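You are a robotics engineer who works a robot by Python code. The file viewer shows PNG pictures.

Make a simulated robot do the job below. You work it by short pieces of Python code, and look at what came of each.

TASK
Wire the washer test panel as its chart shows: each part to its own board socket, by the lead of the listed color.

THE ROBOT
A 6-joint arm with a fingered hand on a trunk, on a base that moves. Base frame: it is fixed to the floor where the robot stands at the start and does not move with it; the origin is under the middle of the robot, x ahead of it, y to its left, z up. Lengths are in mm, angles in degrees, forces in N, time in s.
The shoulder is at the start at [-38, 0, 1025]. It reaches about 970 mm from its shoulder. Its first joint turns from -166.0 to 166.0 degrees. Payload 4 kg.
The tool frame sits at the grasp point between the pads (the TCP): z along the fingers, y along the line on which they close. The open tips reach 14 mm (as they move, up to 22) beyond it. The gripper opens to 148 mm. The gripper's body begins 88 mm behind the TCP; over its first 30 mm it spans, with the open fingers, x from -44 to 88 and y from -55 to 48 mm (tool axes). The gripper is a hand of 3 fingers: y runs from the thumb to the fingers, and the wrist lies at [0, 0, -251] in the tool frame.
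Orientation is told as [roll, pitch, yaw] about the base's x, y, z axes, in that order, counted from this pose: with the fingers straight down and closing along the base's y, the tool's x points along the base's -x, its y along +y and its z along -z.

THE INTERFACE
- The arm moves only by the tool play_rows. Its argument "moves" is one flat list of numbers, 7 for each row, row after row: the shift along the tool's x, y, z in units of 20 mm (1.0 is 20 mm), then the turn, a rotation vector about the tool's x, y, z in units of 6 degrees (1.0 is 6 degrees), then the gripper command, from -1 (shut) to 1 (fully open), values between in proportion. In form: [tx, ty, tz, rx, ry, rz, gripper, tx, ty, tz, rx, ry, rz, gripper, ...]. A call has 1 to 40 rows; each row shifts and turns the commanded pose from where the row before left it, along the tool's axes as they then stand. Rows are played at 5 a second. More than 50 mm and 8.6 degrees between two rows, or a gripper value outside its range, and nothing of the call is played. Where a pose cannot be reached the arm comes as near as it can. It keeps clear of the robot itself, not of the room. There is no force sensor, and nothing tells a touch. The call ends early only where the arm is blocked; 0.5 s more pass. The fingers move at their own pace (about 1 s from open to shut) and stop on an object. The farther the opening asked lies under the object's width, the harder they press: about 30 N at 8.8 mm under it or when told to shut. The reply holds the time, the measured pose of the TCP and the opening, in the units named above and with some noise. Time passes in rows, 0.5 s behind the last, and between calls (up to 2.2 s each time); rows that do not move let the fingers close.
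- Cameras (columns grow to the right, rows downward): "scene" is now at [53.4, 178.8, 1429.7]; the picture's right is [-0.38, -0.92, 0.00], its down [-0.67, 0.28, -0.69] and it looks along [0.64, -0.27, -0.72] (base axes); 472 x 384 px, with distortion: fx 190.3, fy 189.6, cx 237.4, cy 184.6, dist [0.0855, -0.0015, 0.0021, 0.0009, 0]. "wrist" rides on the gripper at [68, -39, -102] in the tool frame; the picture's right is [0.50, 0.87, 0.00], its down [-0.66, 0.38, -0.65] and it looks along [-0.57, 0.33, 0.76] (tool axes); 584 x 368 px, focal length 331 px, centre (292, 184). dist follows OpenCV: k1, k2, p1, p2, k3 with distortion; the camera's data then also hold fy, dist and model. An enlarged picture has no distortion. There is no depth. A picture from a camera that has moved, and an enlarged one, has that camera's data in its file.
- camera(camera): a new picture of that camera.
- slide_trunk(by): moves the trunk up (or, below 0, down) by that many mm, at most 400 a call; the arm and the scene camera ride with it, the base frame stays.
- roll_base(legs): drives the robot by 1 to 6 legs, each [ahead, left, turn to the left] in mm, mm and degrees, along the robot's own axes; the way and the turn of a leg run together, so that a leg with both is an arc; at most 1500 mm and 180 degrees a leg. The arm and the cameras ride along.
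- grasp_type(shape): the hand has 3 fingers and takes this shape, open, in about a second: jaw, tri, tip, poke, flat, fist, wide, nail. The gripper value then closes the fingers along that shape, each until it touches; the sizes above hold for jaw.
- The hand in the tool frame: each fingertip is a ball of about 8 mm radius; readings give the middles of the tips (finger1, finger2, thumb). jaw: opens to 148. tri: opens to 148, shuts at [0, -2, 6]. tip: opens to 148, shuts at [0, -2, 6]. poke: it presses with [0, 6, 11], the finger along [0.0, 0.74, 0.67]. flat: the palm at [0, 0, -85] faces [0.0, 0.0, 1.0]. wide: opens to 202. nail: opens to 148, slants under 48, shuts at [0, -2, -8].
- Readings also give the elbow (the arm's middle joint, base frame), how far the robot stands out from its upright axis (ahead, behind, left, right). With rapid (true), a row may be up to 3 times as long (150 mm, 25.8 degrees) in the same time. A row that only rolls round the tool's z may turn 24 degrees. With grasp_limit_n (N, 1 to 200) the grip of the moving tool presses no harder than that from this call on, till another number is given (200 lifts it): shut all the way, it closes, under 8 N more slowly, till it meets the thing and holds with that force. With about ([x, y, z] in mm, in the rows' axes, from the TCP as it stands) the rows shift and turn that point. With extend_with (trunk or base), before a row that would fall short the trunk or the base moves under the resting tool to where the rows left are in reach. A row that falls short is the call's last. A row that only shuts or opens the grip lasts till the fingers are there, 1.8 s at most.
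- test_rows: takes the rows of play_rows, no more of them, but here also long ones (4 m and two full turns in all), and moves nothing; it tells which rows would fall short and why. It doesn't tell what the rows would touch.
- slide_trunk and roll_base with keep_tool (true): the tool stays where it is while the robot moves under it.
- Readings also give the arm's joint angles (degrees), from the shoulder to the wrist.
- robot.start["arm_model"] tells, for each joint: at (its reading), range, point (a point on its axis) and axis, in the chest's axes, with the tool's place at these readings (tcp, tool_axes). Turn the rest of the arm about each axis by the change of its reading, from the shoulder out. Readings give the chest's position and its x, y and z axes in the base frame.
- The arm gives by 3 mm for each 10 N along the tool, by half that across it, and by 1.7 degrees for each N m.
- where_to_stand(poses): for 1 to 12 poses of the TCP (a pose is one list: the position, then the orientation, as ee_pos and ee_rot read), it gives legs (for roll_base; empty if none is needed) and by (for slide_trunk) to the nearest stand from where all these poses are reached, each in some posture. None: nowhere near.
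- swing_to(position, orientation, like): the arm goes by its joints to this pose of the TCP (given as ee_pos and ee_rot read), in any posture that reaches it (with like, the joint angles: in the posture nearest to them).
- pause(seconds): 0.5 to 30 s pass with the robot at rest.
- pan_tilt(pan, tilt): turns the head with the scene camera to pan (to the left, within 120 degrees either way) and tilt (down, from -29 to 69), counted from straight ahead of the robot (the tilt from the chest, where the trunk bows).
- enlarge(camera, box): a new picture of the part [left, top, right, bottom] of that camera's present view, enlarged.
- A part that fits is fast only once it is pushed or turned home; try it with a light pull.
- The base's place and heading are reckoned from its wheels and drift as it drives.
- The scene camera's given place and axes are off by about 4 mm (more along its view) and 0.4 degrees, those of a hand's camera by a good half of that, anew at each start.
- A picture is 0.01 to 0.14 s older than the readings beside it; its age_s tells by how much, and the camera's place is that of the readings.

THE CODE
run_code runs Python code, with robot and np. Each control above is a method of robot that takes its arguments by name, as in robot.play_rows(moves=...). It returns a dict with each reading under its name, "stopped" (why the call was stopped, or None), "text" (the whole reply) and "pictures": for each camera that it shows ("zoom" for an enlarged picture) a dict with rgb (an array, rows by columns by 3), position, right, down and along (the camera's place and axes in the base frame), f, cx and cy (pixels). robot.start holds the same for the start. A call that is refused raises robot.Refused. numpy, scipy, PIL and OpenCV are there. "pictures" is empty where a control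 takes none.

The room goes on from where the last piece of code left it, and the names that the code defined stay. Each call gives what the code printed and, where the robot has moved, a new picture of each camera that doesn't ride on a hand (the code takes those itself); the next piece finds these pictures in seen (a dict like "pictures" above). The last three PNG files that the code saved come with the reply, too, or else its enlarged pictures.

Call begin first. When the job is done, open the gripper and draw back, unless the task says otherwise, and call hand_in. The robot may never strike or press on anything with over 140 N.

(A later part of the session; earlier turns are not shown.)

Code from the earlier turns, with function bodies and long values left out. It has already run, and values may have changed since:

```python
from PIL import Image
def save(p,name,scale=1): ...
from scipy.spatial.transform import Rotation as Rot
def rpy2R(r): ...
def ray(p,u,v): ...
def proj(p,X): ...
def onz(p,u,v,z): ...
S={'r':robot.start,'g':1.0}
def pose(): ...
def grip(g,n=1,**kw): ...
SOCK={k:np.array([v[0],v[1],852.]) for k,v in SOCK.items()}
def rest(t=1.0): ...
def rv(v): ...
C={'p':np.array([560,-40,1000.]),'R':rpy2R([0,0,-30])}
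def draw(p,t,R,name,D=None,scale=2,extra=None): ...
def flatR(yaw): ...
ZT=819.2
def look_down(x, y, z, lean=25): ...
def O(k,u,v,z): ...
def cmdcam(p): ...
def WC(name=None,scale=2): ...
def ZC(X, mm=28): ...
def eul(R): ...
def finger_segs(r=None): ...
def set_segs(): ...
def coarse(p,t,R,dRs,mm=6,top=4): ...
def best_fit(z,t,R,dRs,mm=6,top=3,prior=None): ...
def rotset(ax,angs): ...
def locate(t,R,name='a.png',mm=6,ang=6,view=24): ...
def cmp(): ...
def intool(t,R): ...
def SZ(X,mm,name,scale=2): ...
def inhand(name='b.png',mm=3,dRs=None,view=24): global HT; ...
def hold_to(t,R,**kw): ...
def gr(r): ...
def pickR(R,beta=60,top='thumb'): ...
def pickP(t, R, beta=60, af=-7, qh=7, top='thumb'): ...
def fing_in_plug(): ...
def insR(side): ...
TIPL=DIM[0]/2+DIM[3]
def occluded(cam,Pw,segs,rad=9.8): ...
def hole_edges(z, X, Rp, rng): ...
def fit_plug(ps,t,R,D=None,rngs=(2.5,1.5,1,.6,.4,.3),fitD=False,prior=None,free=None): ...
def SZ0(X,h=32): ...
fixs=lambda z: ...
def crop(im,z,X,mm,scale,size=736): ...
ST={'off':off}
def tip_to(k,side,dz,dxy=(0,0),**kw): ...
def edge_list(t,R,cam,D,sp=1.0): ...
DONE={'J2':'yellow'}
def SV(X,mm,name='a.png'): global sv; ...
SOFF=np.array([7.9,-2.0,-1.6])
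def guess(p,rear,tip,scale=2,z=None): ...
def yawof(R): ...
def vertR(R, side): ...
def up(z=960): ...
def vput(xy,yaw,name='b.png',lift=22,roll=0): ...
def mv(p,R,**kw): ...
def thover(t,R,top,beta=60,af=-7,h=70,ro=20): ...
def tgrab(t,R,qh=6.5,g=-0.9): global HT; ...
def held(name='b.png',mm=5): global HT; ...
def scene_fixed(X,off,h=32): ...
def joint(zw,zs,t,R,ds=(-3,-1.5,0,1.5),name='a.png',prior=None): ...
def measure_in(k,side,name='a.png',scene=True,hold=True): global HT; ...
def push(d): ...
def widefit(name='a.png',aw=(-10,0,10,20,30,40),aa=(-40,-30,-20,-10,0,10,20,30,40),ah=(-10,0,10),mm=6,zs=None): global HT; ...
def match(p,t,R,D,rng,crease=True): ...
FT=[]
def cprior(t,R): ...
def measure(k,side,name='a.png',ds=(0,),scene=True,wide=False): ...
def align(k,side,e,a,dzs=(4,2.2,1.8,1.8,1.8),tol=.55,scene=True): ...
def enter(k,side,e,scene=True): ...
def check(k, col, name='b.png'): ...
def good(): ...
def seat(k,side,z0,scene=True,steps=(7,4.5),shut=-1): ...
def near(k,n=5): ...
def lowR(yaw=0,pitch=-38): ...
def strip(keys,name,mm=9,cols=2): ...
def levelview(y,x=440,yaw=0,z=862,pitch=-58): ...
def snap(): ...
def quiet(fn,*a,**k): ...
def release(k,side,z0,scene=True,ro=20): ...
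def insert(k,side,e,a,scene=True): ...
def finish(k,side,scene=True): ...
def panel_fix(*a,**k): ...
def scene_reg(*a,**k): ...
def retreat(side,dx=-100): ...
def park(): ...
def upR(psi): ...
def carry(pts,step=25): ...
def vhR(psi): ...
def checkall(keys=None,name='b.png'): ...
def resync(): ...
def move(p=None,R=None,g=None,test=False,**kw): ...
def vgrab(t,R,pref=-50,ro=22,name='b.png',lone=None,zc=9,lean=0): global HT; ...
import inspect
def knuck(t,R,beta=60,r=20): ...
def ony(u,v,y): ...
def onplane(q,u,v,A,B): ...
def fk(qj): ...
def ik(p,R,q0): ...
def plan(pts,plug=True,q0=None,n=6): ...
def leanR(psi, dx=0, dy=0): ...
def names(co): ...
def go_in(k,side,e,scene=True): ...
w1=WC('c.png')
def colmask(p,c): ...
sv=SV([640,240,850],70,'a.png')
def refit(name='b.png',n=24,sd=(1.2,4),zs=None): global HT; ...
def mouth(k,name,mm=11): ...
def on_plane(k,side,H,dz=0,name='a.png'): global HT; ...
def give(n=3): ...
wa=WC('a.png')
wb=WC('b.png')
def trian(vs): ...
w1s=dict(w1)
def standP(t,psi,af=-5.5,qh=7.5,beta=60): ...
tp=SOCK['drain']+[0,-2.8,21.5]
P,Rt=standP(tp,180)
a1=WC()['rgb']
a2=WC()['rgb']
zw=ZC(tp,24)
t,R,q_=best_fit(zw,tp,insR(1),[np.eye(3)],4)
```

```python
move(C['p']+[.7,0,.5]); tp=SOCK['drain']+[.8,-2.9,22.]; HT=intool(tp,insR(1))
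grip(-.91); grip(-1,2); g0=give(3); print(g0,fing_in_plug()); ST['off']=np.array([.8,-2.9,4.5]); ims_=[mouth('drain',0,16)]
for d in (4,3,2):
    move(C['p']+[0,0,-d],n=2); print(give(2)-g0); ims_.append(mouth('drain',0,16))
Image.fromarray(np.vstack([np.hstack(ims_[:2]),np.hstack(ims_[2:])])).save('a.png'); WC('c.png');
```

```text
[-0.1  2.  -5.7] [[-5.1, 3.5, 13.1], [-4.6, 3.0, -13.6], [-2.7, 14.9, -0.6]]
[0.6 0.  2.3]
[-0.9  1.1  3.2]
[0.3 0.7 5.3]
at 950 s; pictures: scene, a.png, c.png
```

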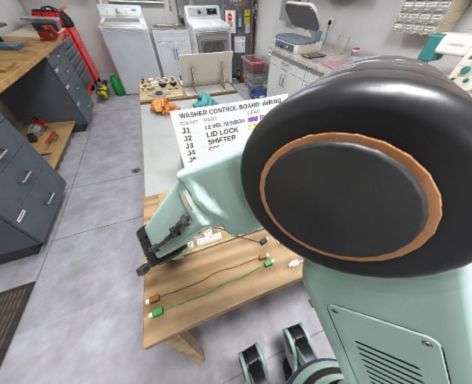

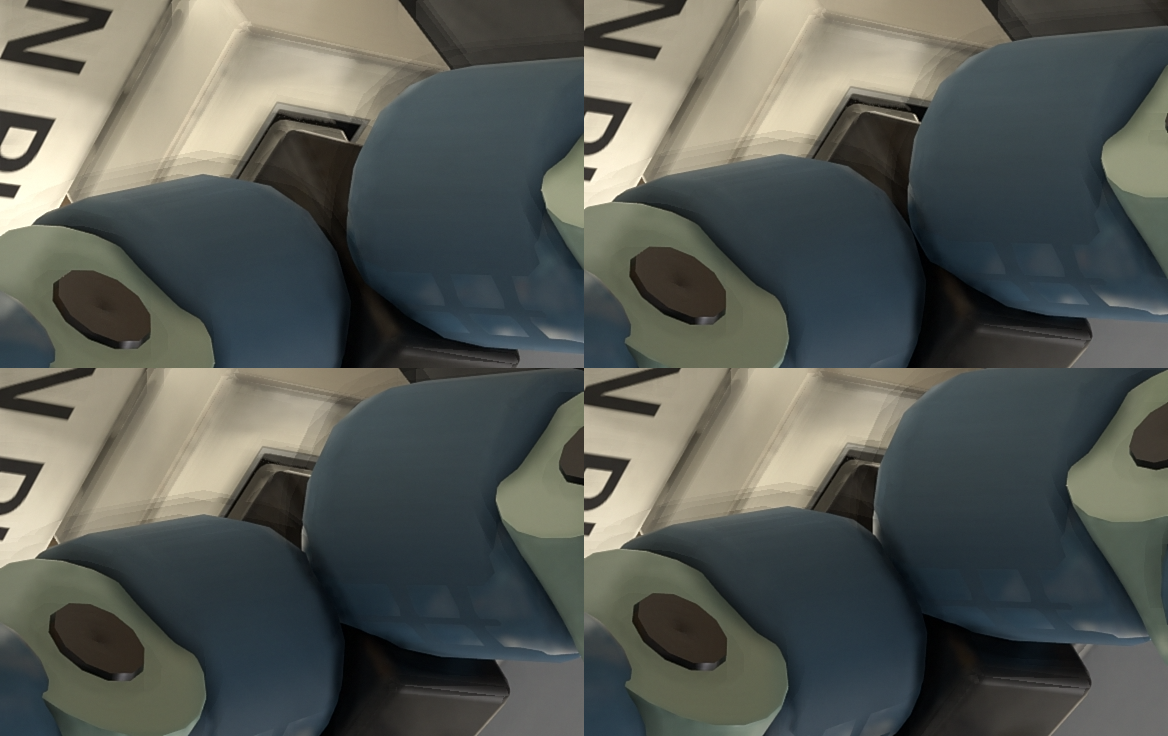

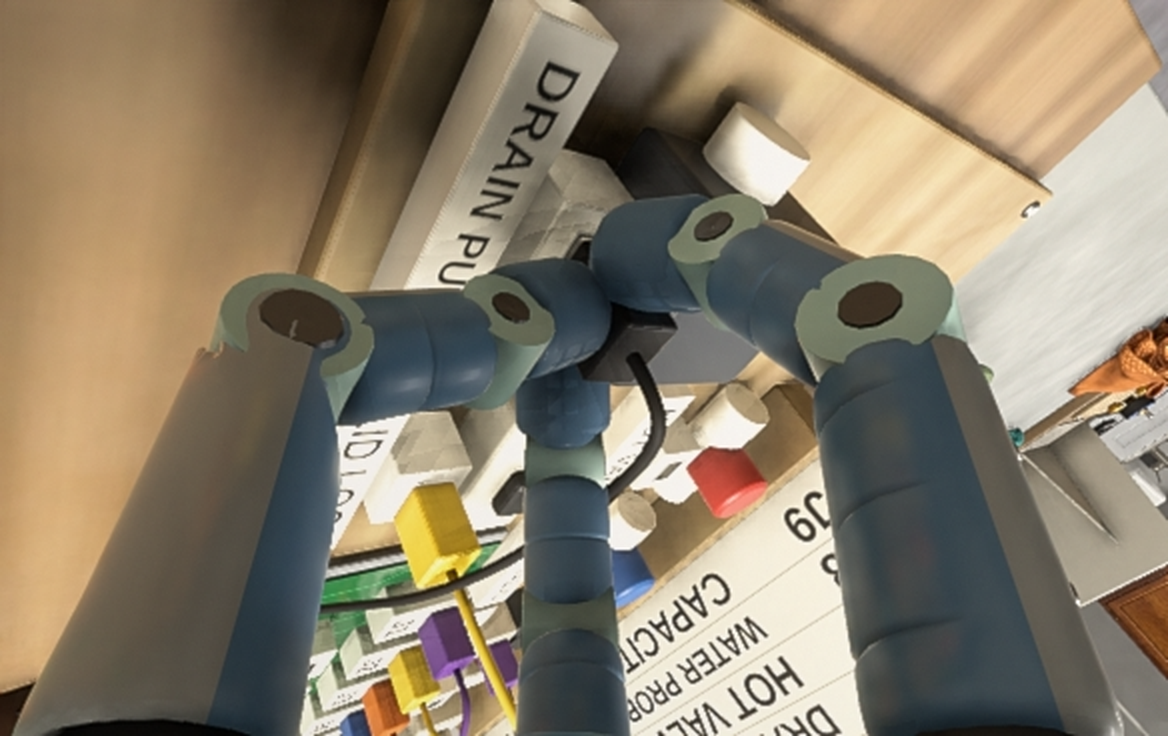

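```python
print(S['r']['fingertips'])
move(C['p']+[0,0,5],n=3); print(give(2)-g0); grip(gr(23)); print(give(2)-g0,S['r']['fingertips'])
move(C['p']+[0,0,6],n=3); g1=give(3); print(g1-g0)
set_segs(); zw=ZC(tp,24)
t,R,q_=best_fit(zw,tp,insR(1),[np.eye(3)],4); draw(zw,t,R,'a.png'); print(t-SOCK['drain'],np.degrees(Rot.from_matrix(R@insR(1).T).as_rotvec()),q_)
zz=ZC(SOCK['drain']+ST['off']+[0,0,3],11); save(zz,'b.png',2)
```

```text
[[13.0, 4.1, 3.9], [-14.0, 2.5, 4.3], [-0.8, -1.5, -1.7]]
[-0.2  1.  -0.7]
[-0.8  0.9 -0.3] [[20.3, 12.6, 6.2], [-20.1, 12.0, 6.8], [0.5, -23.1, 6.7]]
[-1.  -0.5  0.3]
[ 2.44 -4.69 20.45] [ 3.26 -0.7   0.22] (0.88, 73, [73])
at 956 s; pictures: scene, a.png, b.png
```

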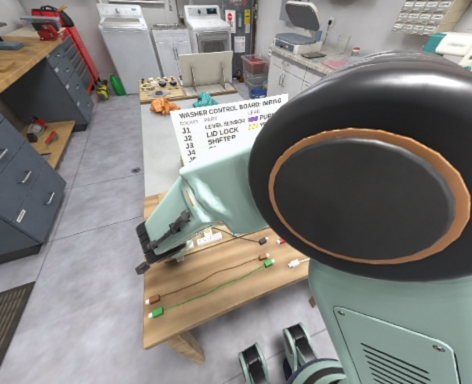

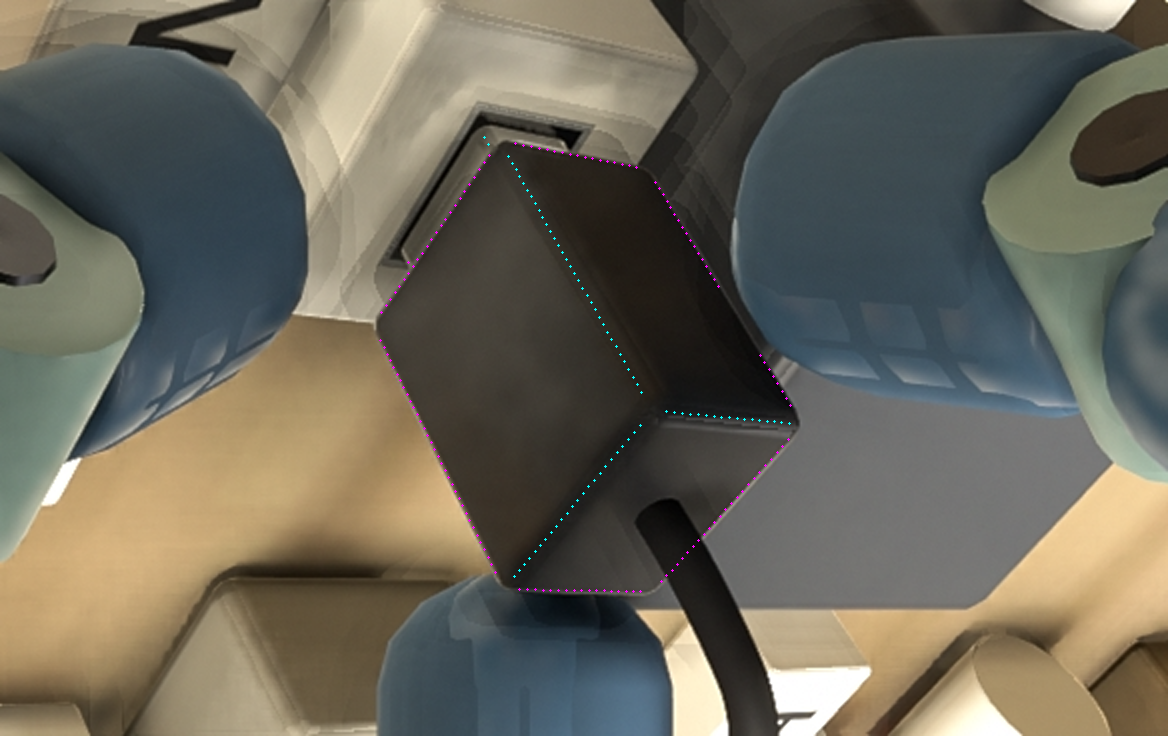

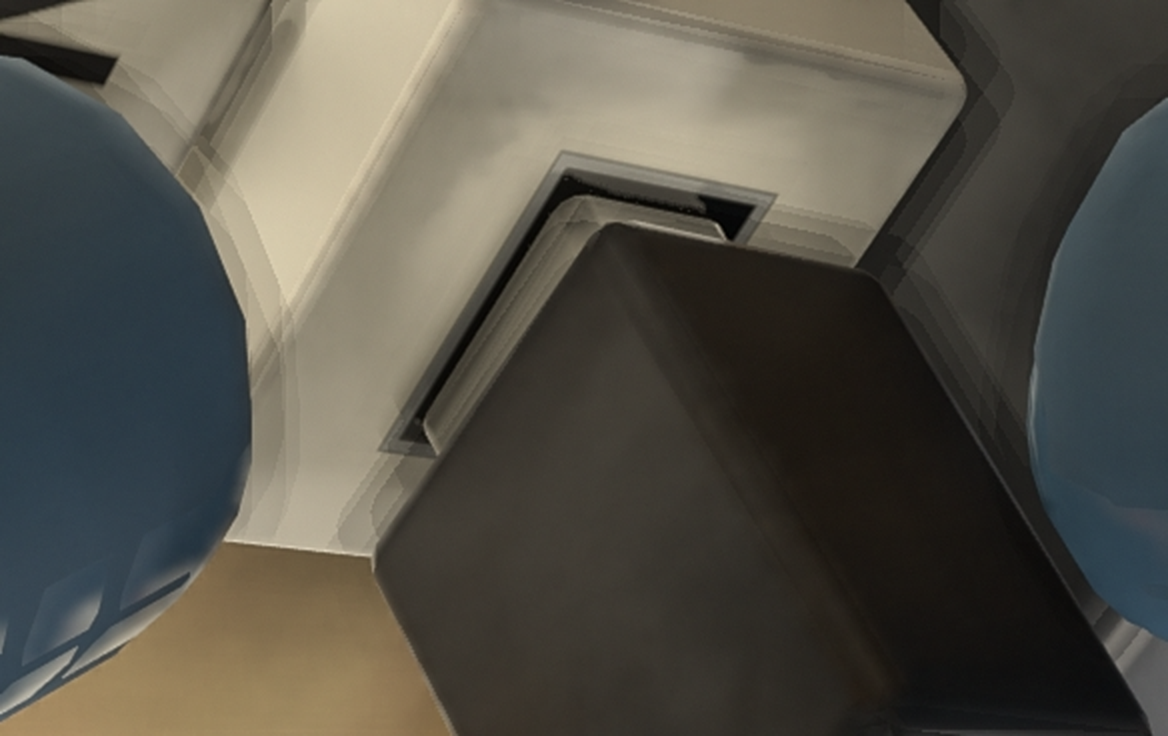

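```python
mv(C['p']-45*C['R'][:,2],C['R'],step=12)
Rv=rpy2R([0,0,-180]); X=SOCK['drain']; ztop=X[2]+TIPL+12.05-3.2
mv([X[0]-5,X[1]+8,ztop+65],rpy2R([0,0,-135])); mv([X[0],X[1]+5,ztop+60],Rv); mv([X[0],X[1],ztop+34],Rv,step=8,g=gr(21)); g1=give(4); print(g1)
def standfit(k,depth,g1,name='a.png'):
    tp=SOCK[k]+[0,0,TIPL+depth]-g1; set_segs(); zw=ZC(tp,24)
    t,R,q_=best_fit(zw,tp,insR(1),[np.eye(3)],5); draw(zw,t,R,name); ry=t-zw['position']; t2=t+ry*(tp[2]-t[2])/ry[2]
    print('fit',t-tp,'on level',t2-tp,np.degrees(Rot.from_matrix(R@insR(1).T).as_rotvec()),q_); return t2,R
t,R=standfit('drain',-3.2,g1); WC('b.png');
```

```text
[-1.2  2.2 -5.3]
fit [-2.25 -1.07 -3.98] on level [-0.43  0.05  0.  ] [ 3.5  -1.65 -0.14] (0.84, 65, [65])
at 964 s; pictures: scene, a.png, b.png
```

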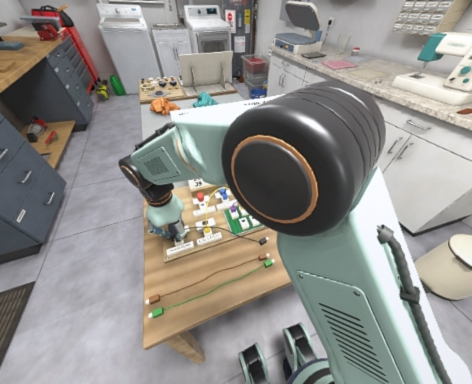

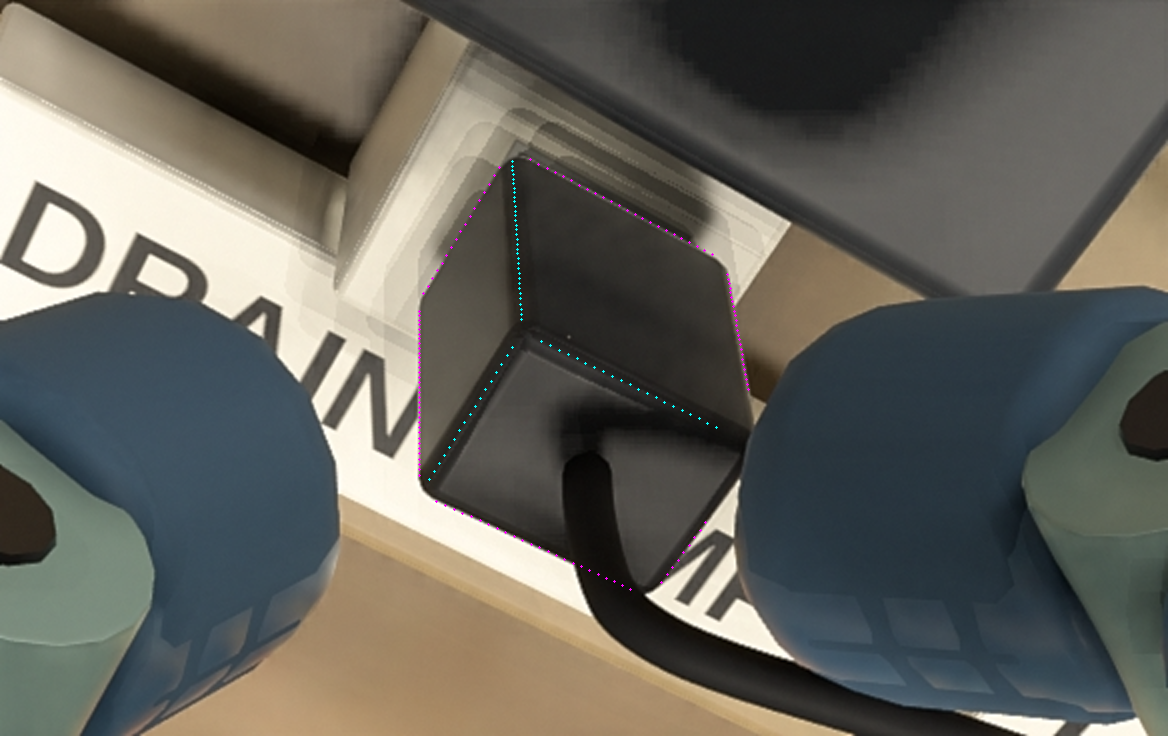

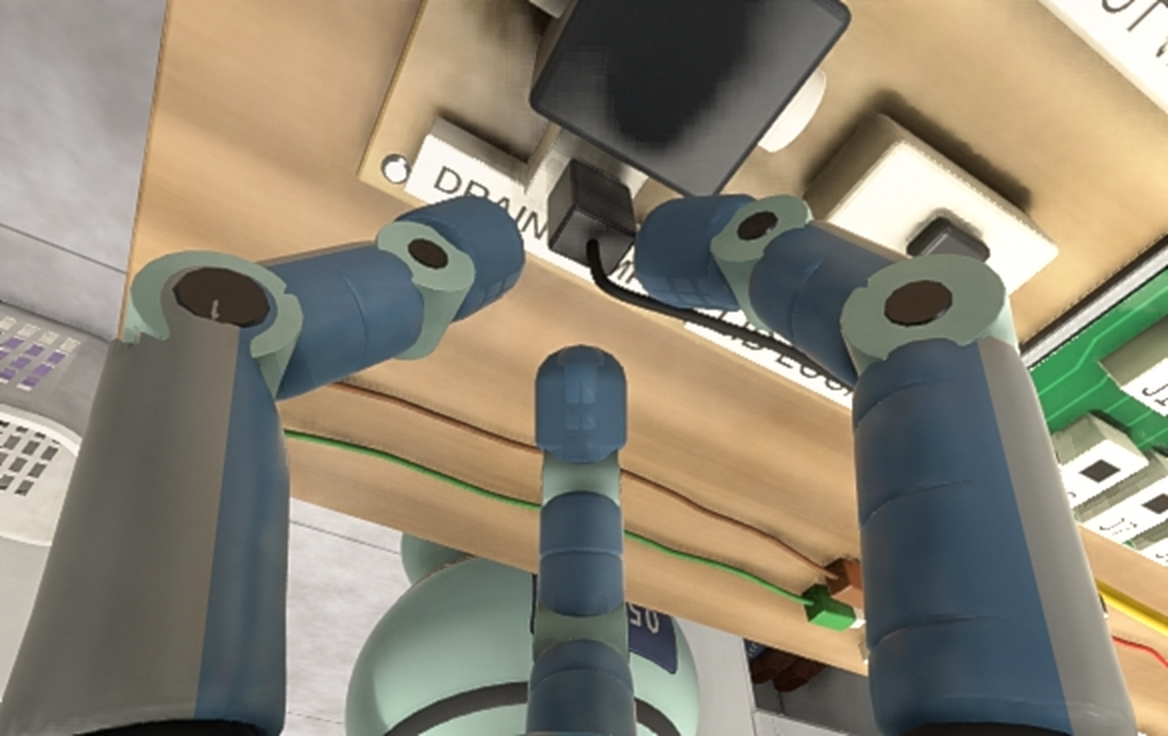

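```python
top=t+[0,0,12.05]; move([top[0],top[1],top[2]+15.5],step=6); grip(-1,grasp_limit_n=7); g0=give(3); print(g0,S['r']['fingertips'])
ST['off']=-g0; ims_=[mouth('drain',0,22)]
for d in (4,3,3):
    move(C['p']+[0,0,-d],n=2); print(give(2)-g0,S['r']['fingertips']); ims_.append(mouth('drain',0,22))
Image.fromarray(np.vstack([np.hstack(ims_[:2]),np.hstack(ims_[2:])])).save('a.png'); WC('c.png');
```

```text
[ 0.2  2.8 -4.4] [[6.3, 3.9, 6.9], [-7.0, 4.7, 8.1], [0.2, -5.1, 6.7]]
[ 0.1 -1.5  1.3] [[6.8, 3.3, 7.4], [-6.1, 4.4, 6.5], [-0.1, -3.4, 7.3]]
[ 1.2 -1.2  2.8] [[6.8, 3.3, 7.4], [-6.1, 4.4, 6.5], [-0.1, -3.4, 7.3]]
[ 1.2 -2.7  3.1] [[7.1, 3.6, 7.7], [-5.9, 4.9, 7.6], [-0.1, -3.4, 7.3]]
at 975 s; pictures: scene, a.png, c.png
```

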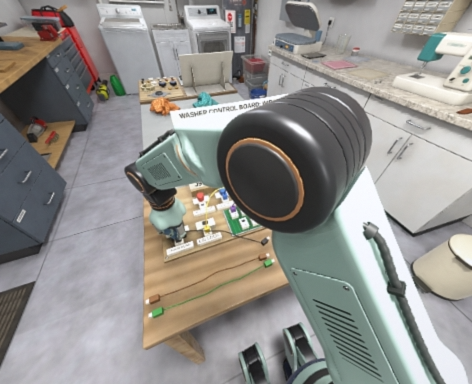

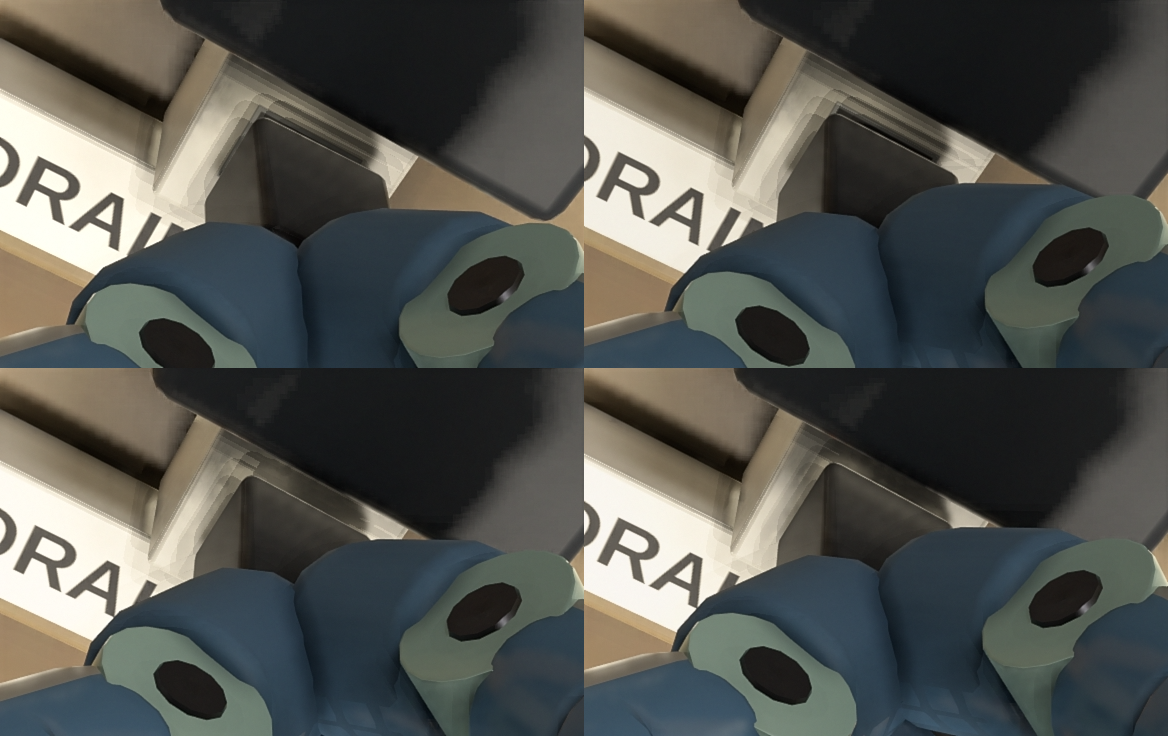

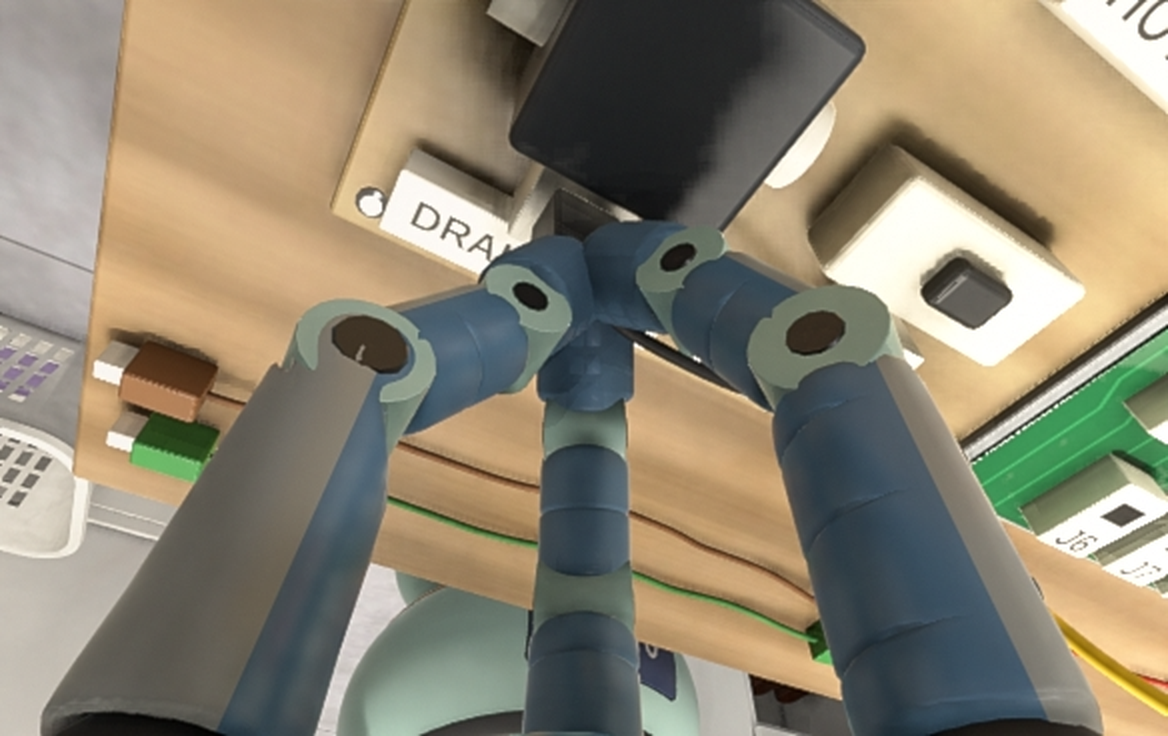

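```python
ims_=[]
for d in (2,1.5,1.5,1):
    move(C['p']+[0,0,-d],n=2); gg=give(3)-g0; print(gg,S['r']['fingertips']); ims_.append(mouth('drain',0,18))
    if gg[2]>7: break
while len(ims_)<4: ims_.append(ims_[0]*0)
Image.fromarray(np.vstack([np.hstack(ims_[:2]),np.hstack(ims_[2:])])).save('a.png')
```

```text
[ 1.2 -2.5  4.8] [[6.4, 2.1, 6.9], [-6.2, 3.0, 7.7], [-0.1, -3.4, 7.3]]
[ 0.1 -0.8  6.3] [[6.4, 2.1, 6.9], [-4.8, 3.8, 6.7], [-0.1, -3.4, 7.3]]
[ 0.2 -0.9  7.7] [[6.4, 2.1, 6.9], [-4.8, 3.8, 6.7], [-0.1, -3.4, 7.3]]
at 982 s; pictures: scene, a.png
```

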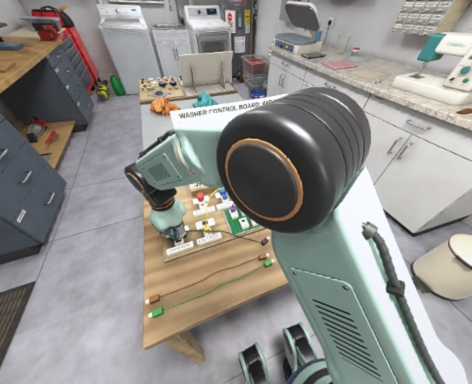

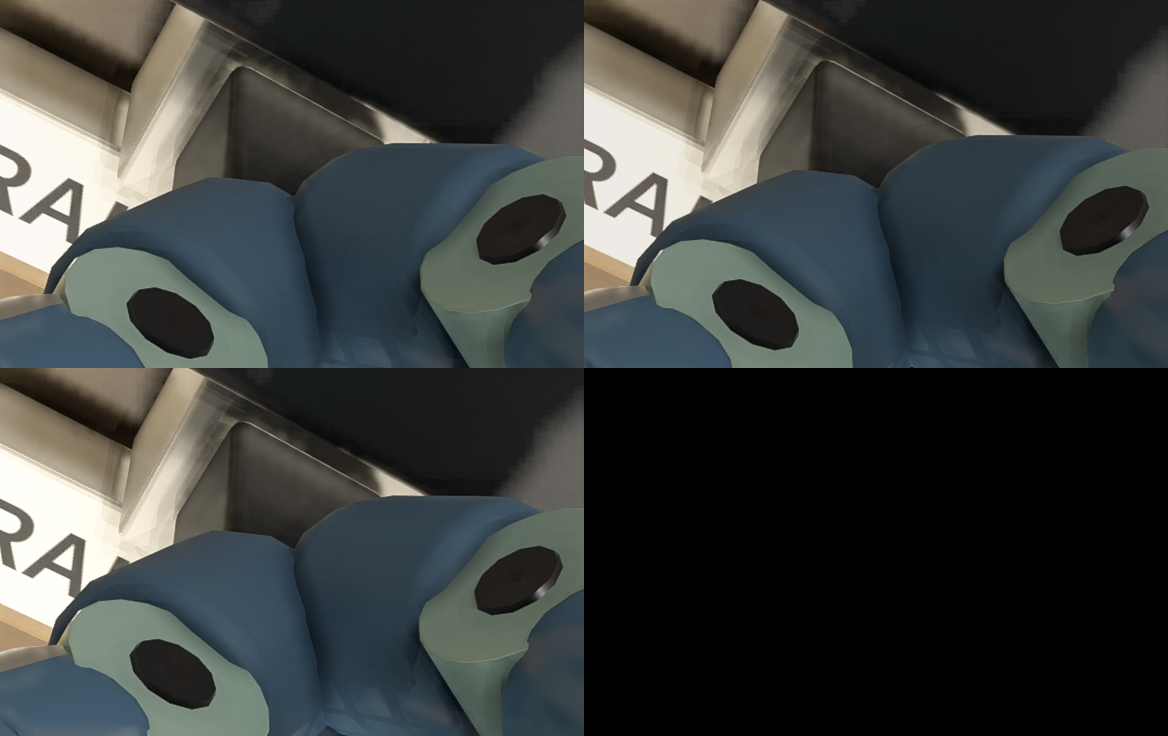

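```python
move(C['p']+[0,0,7.5],n=4); grip(gr(21),grasp_limit_n=200); rest(.5); move(C['p']+[0,5,40],step=10); DONE['drain']='black'
mv([560,240,990],[0,0,-140]); mv([500,-100,1030],[0,0,-70]); park()
checkall(['drain','lid','cold','J1'],'b.png'); SV([570,60,840],200,'a.png');
```

```text
drain depth [ 0.03 -0.05 -8.97] [ 0.88 -0.09  0.08] (0.7, 62, [62])
lid depth [ 0.02 -0.04 -8.75] [ 0.19 -0.22 -0.31] (0.7, 62, [62])
cold depth [ 0.01  0.02 -9.85] [ 0.01 -0.02 -0.02] (0.58, 43, [43])
J1 depth [  0.01   0.03 -10.02] [-0.19  0.08 -0.21] (0.64, 41, [41])
at 995 s; pictures: scene, b.png, a.png
```

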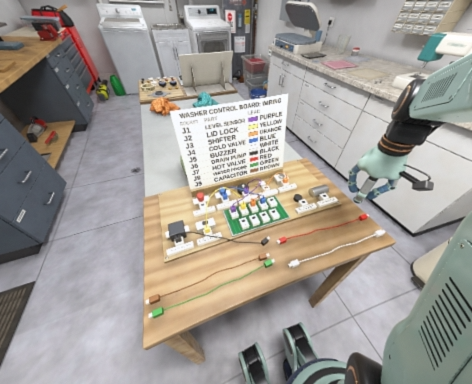

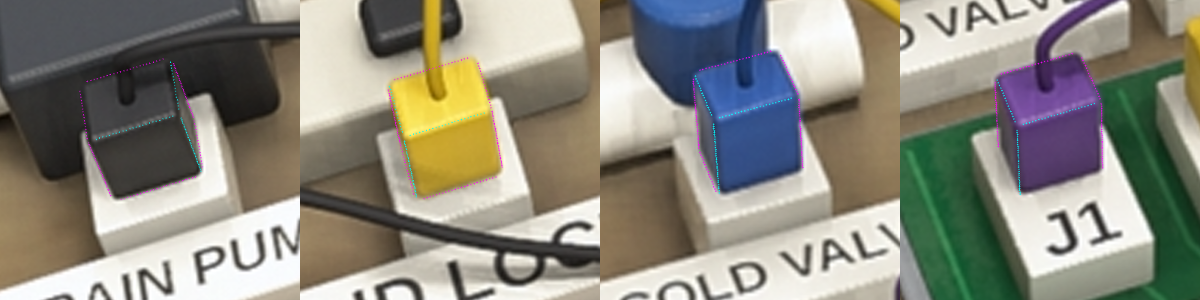

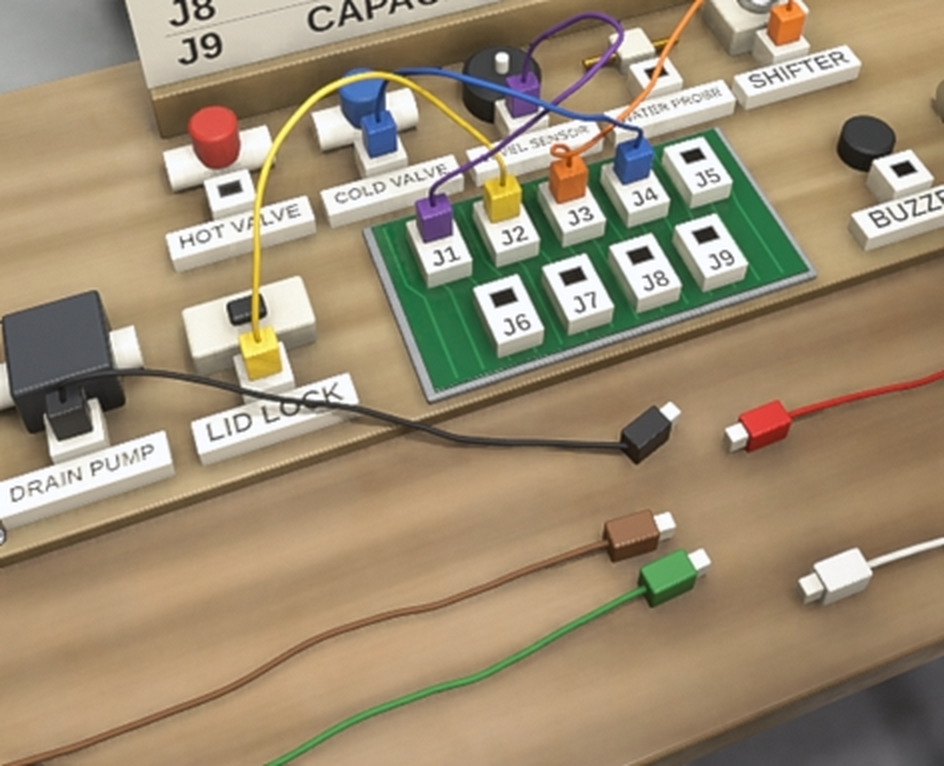

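```python
t,R=guess(sv,(627,446),(679,410)); ST['col']='black'; FT.clear()
mv([520,-40,960],[0,0,-50])
mv([t[0]-3,t[1],880],[0,0,-50],g=gr(26)); rest(.5)
t,R=locate(t+[0,0,3],R,'a.png',mm=8,ang=12)
```

```text
[530.44 -19.12 828.2 ] -75.0 35.1
plug [530.25 -19.12 832.69] [ -0.23  -0.26 -72.03] (0.78, 83, [83])
at 998 s; pictures: scene, a.png
```

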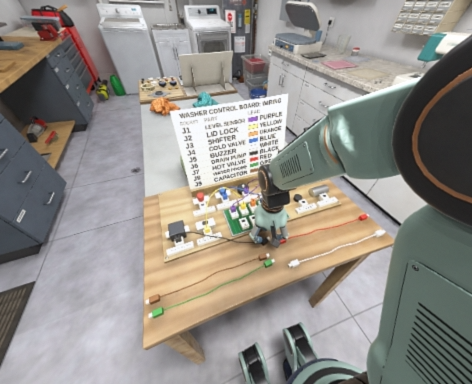

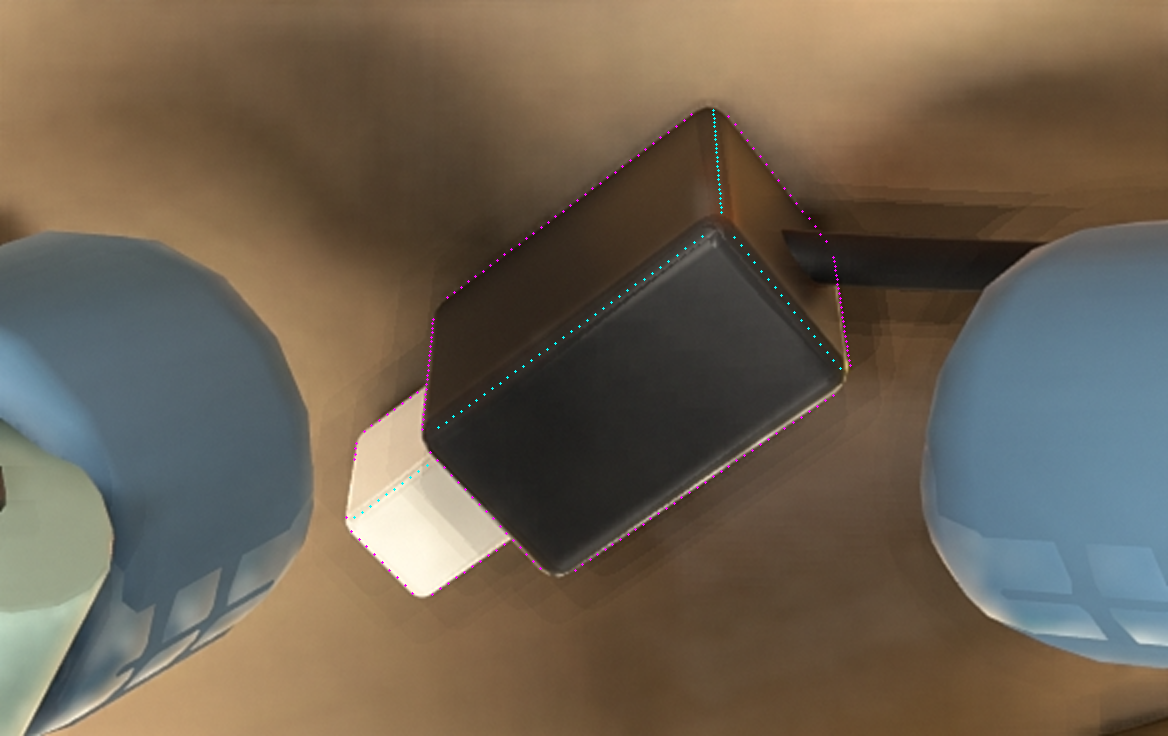

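```python
t,R=vgrab(t,R,pref=-50)
t,R=vput([528,62],-82,lift=12,name='a.png'); WC('c.png');
```

```text
plug [530.17 -20.49 831.28] [ -1.39  -0.9  -72.17] (0.61, 66, [66])
plug [529.47 -18.94 833.9 ] [ -0.12  -0.72 -72.3 ] (0.55, 52, [52])
in hand [ 2.65 -3.67  7.52] a [-0.98  0.18 -0.03] h [ 0.03 -0.03 -1.  ] (0.62, 39, [39]) [[9.3, 6.9, 3.5], [-10.2, 9.3, 5.0], [0.4, -17.3, 5.8]]
[  1.61  -1.95 -61.57]
plug [522.05  54.16 837.5 ] [-24.71   9.57 -63.51] (0.12, 10, [10])
at 1010 s; pictures: scene, b.png, a.png, c.png
```

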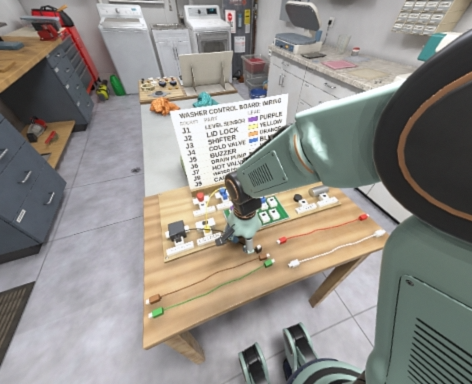

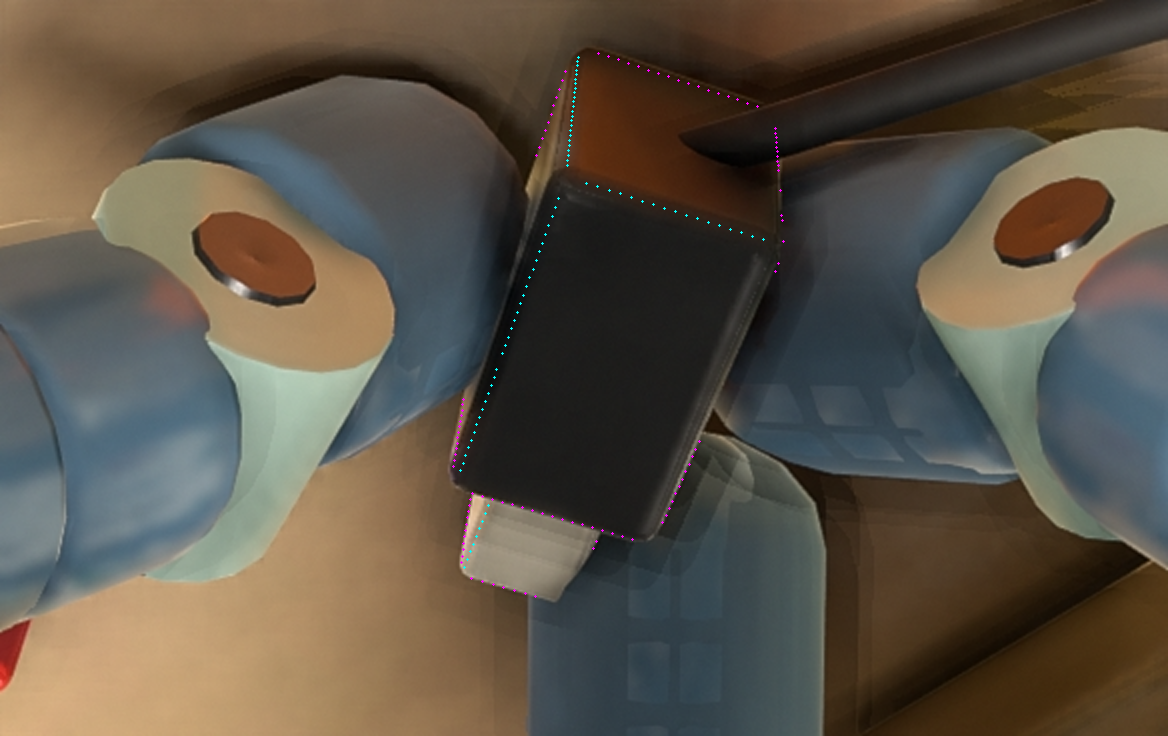

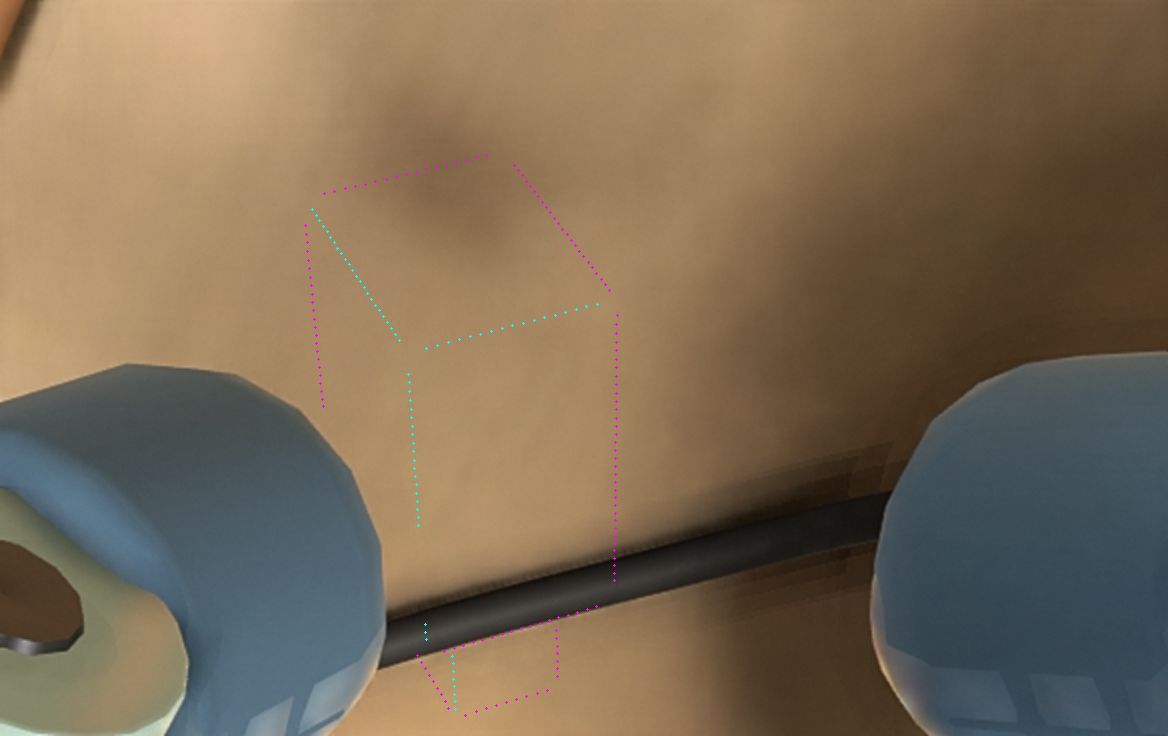

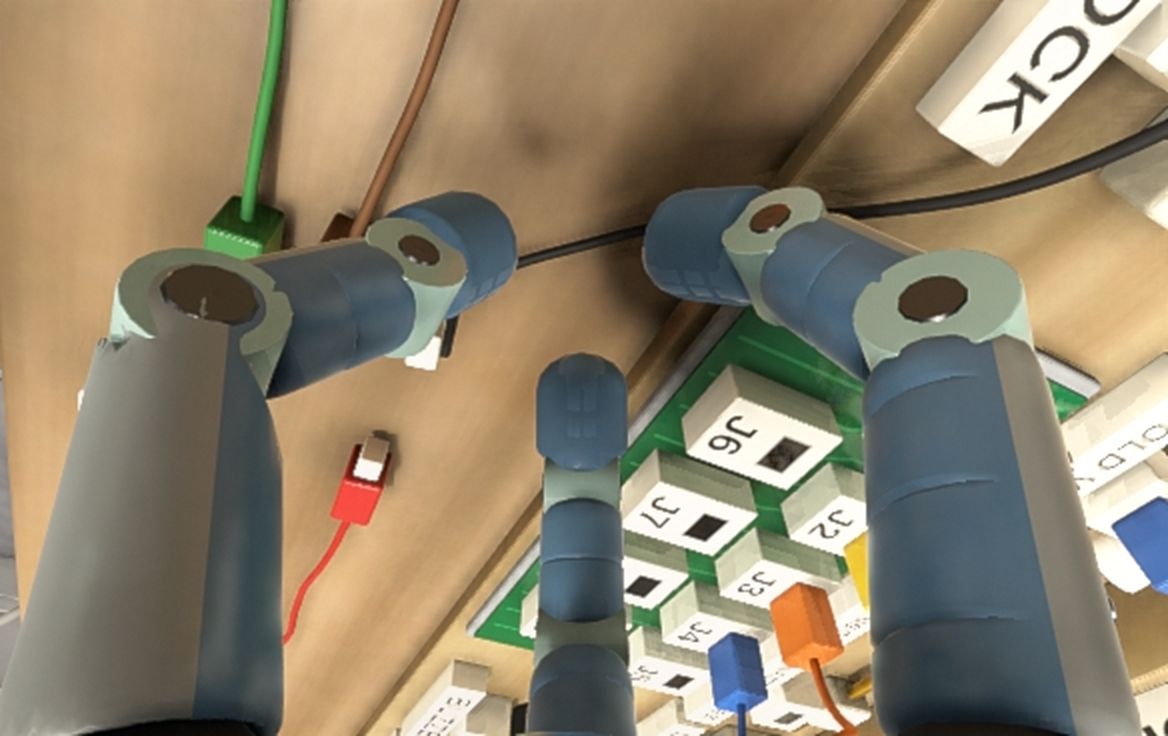

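```python
up(950); park(); SV([520,40,840],130,'a.png');
```

```text
at 1014 s; pictures: scene, a.png
```

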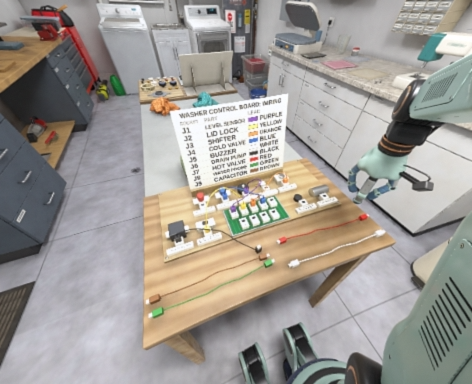

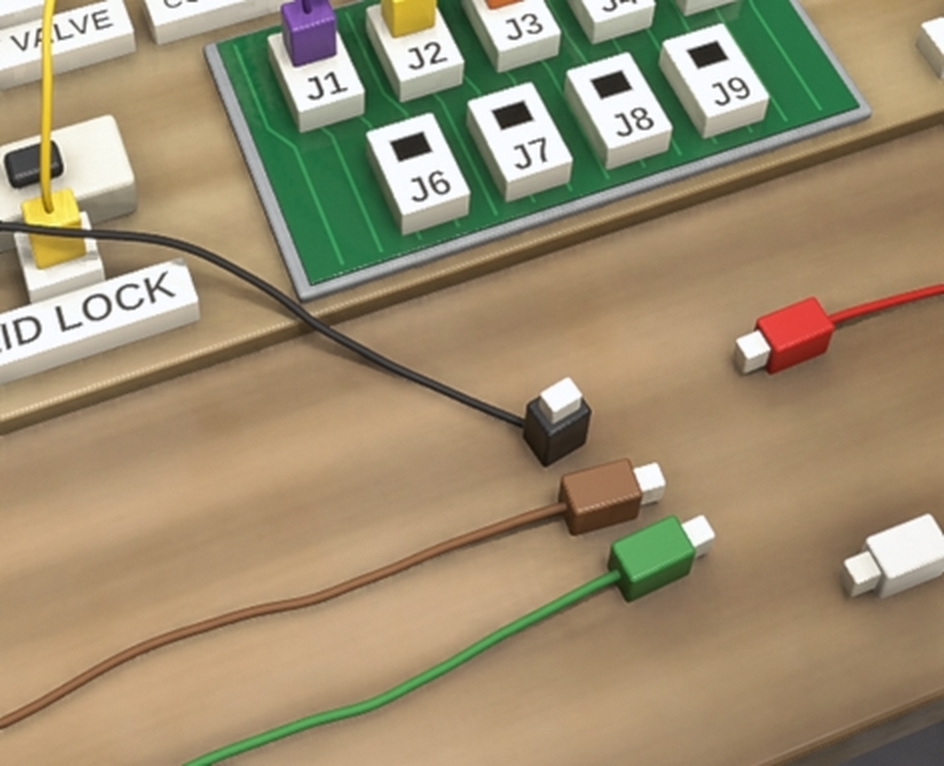

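```python
q=dict(sv); q['position']=np.array(q['position'])+SOFF
ts=onz(q,558/2,432/2,ZT+14); tt_=onz(q,562/2,395/2,ZT+35); print(ts,tt_)
mv([520,-40,960],[0,0,-30]); mv([ts[0]+5,ts[1],905],[0,0,-30],g=gr(28)); g1=give(3); print(g1)
set_segs(); tp=np.array([ts[0],ts[1],ZT+14])-g1; zw=ZC(tp,30)
ups=[rv([0,0,np.radians(y_)])@rv([np.radians(b_),np.radians(c_),0])@rv([0,-np.pi/2,0]) for y_ in range(0,180,10) for b_ in (-10,0,10) for c_ in (-10,0,10)]
t,R,q_=best_fit(zw,tp,np.eye(3),ups,8,top=6); draw(zw,t,R,'a.png'); print(t,R.round(2),q_); WC('b.png');
```

```text
[506.64  15.84 833.2 ] [508.99  15.12 854.2 ]
[-1.7  2.1 -7.8]
[502.34  10.57 845.21] [[ 0.4  -0.91  0.1 ]
 [ 0.17 -0.04 -0.98]
 [ 0.9   0.41  0.14]] (0.97, 28, [28])
at 1018 s; pictures: scene, a.png, b.png
```

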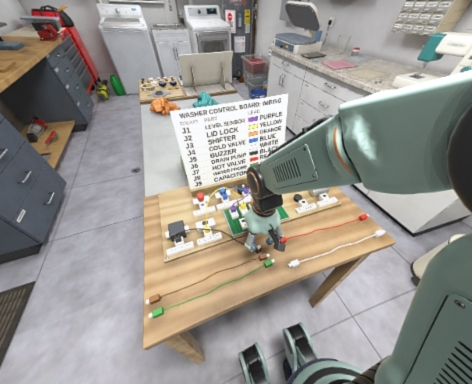

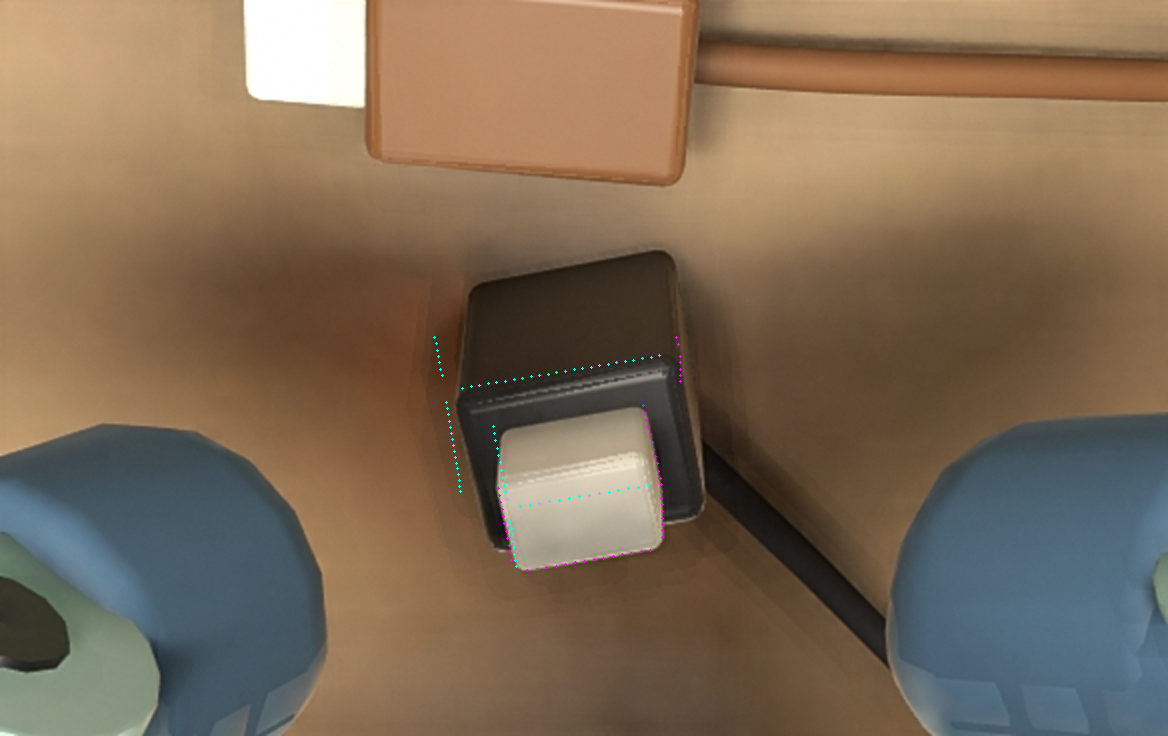

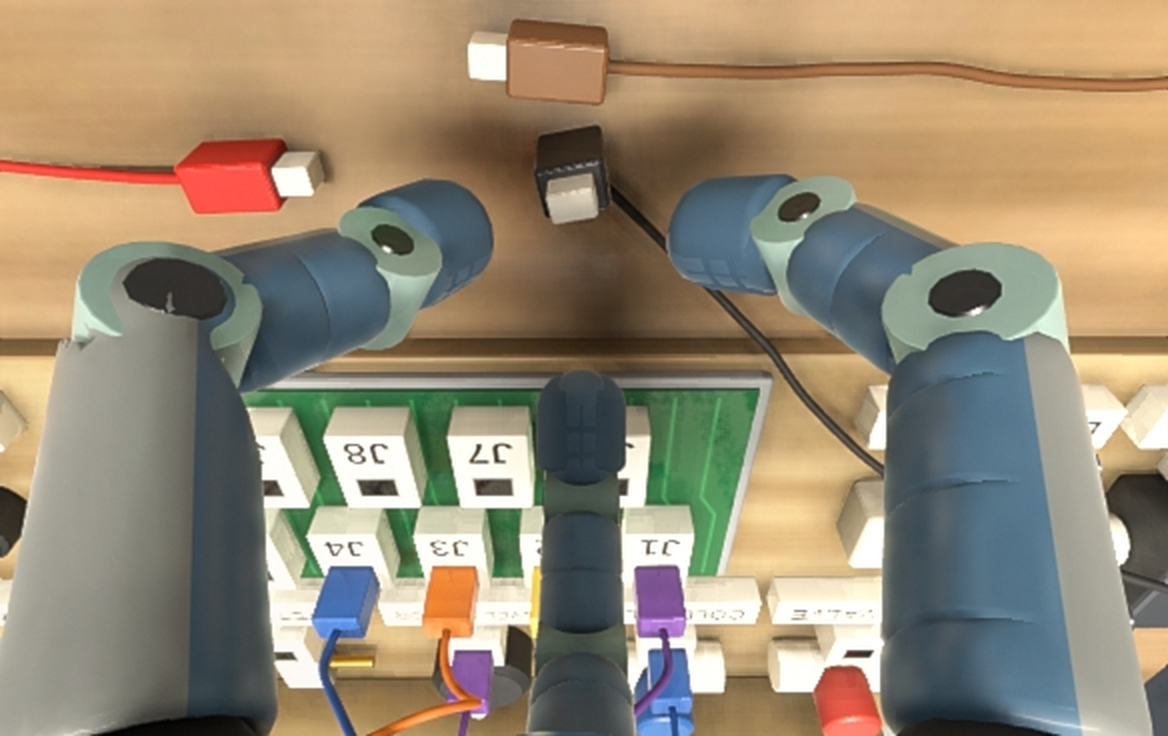

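```python
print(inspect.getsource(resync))
def sync(n=5):
    P_=[];R_=[]
    for i in range(n): rest(.5); p_,r_=pose(); P_.append(p_); R_.append(r_)
    Rm=Rot.from_matrix(np.array(R_)).mean().as_matrix(); d=np.mean(P_,0)-C['p']
    print('sync',d.round(1),np.degrees(Rot.from_matrix(Rm@C['R'].T).as_rotvec()).round(2)); C['p']=np.mean(P_,0); C['R']=Rm
sync(8)
set_segs(); tp=np.array([507,15,ZT+12.5]); zw=ZC(tp,26); res_=[]
pr=lambda t,R: np.r_[R[:2,0]/.02,(t[2]-ZT-12.5)/.7]
for sc,t1,R1 in coarse(zw,tp,np.eye(3),[rv([0,0,np.radians(y_)])@rv([0,-np.pi/2,0]) for y_ in range(60,121,5)],6,top=6):
    t1,R1,_,q_=fit_plug([zw],t1,R1,prior=pr); res_.append((q_[1],t1,R1,q_))
res_.sort(key=lambda a:-a[0]); _,t,R,q_=res_[0]; draw(zw,t,R,'a.png'); print(t,R.round(2),q_)
```

```text
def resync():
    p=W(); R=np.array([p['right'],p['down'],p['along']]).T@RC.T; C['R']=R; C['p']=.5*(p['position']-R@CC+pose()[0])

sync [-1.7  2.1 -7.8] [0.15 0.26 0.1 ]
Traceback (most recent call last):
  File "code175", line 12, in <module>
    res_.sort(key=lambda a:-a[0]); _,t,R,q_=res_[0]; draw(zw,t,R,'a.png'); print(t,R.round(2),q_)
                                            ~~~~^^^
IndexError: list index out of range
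at 1022 s; pictures: scene, 2775_zoom.png
```

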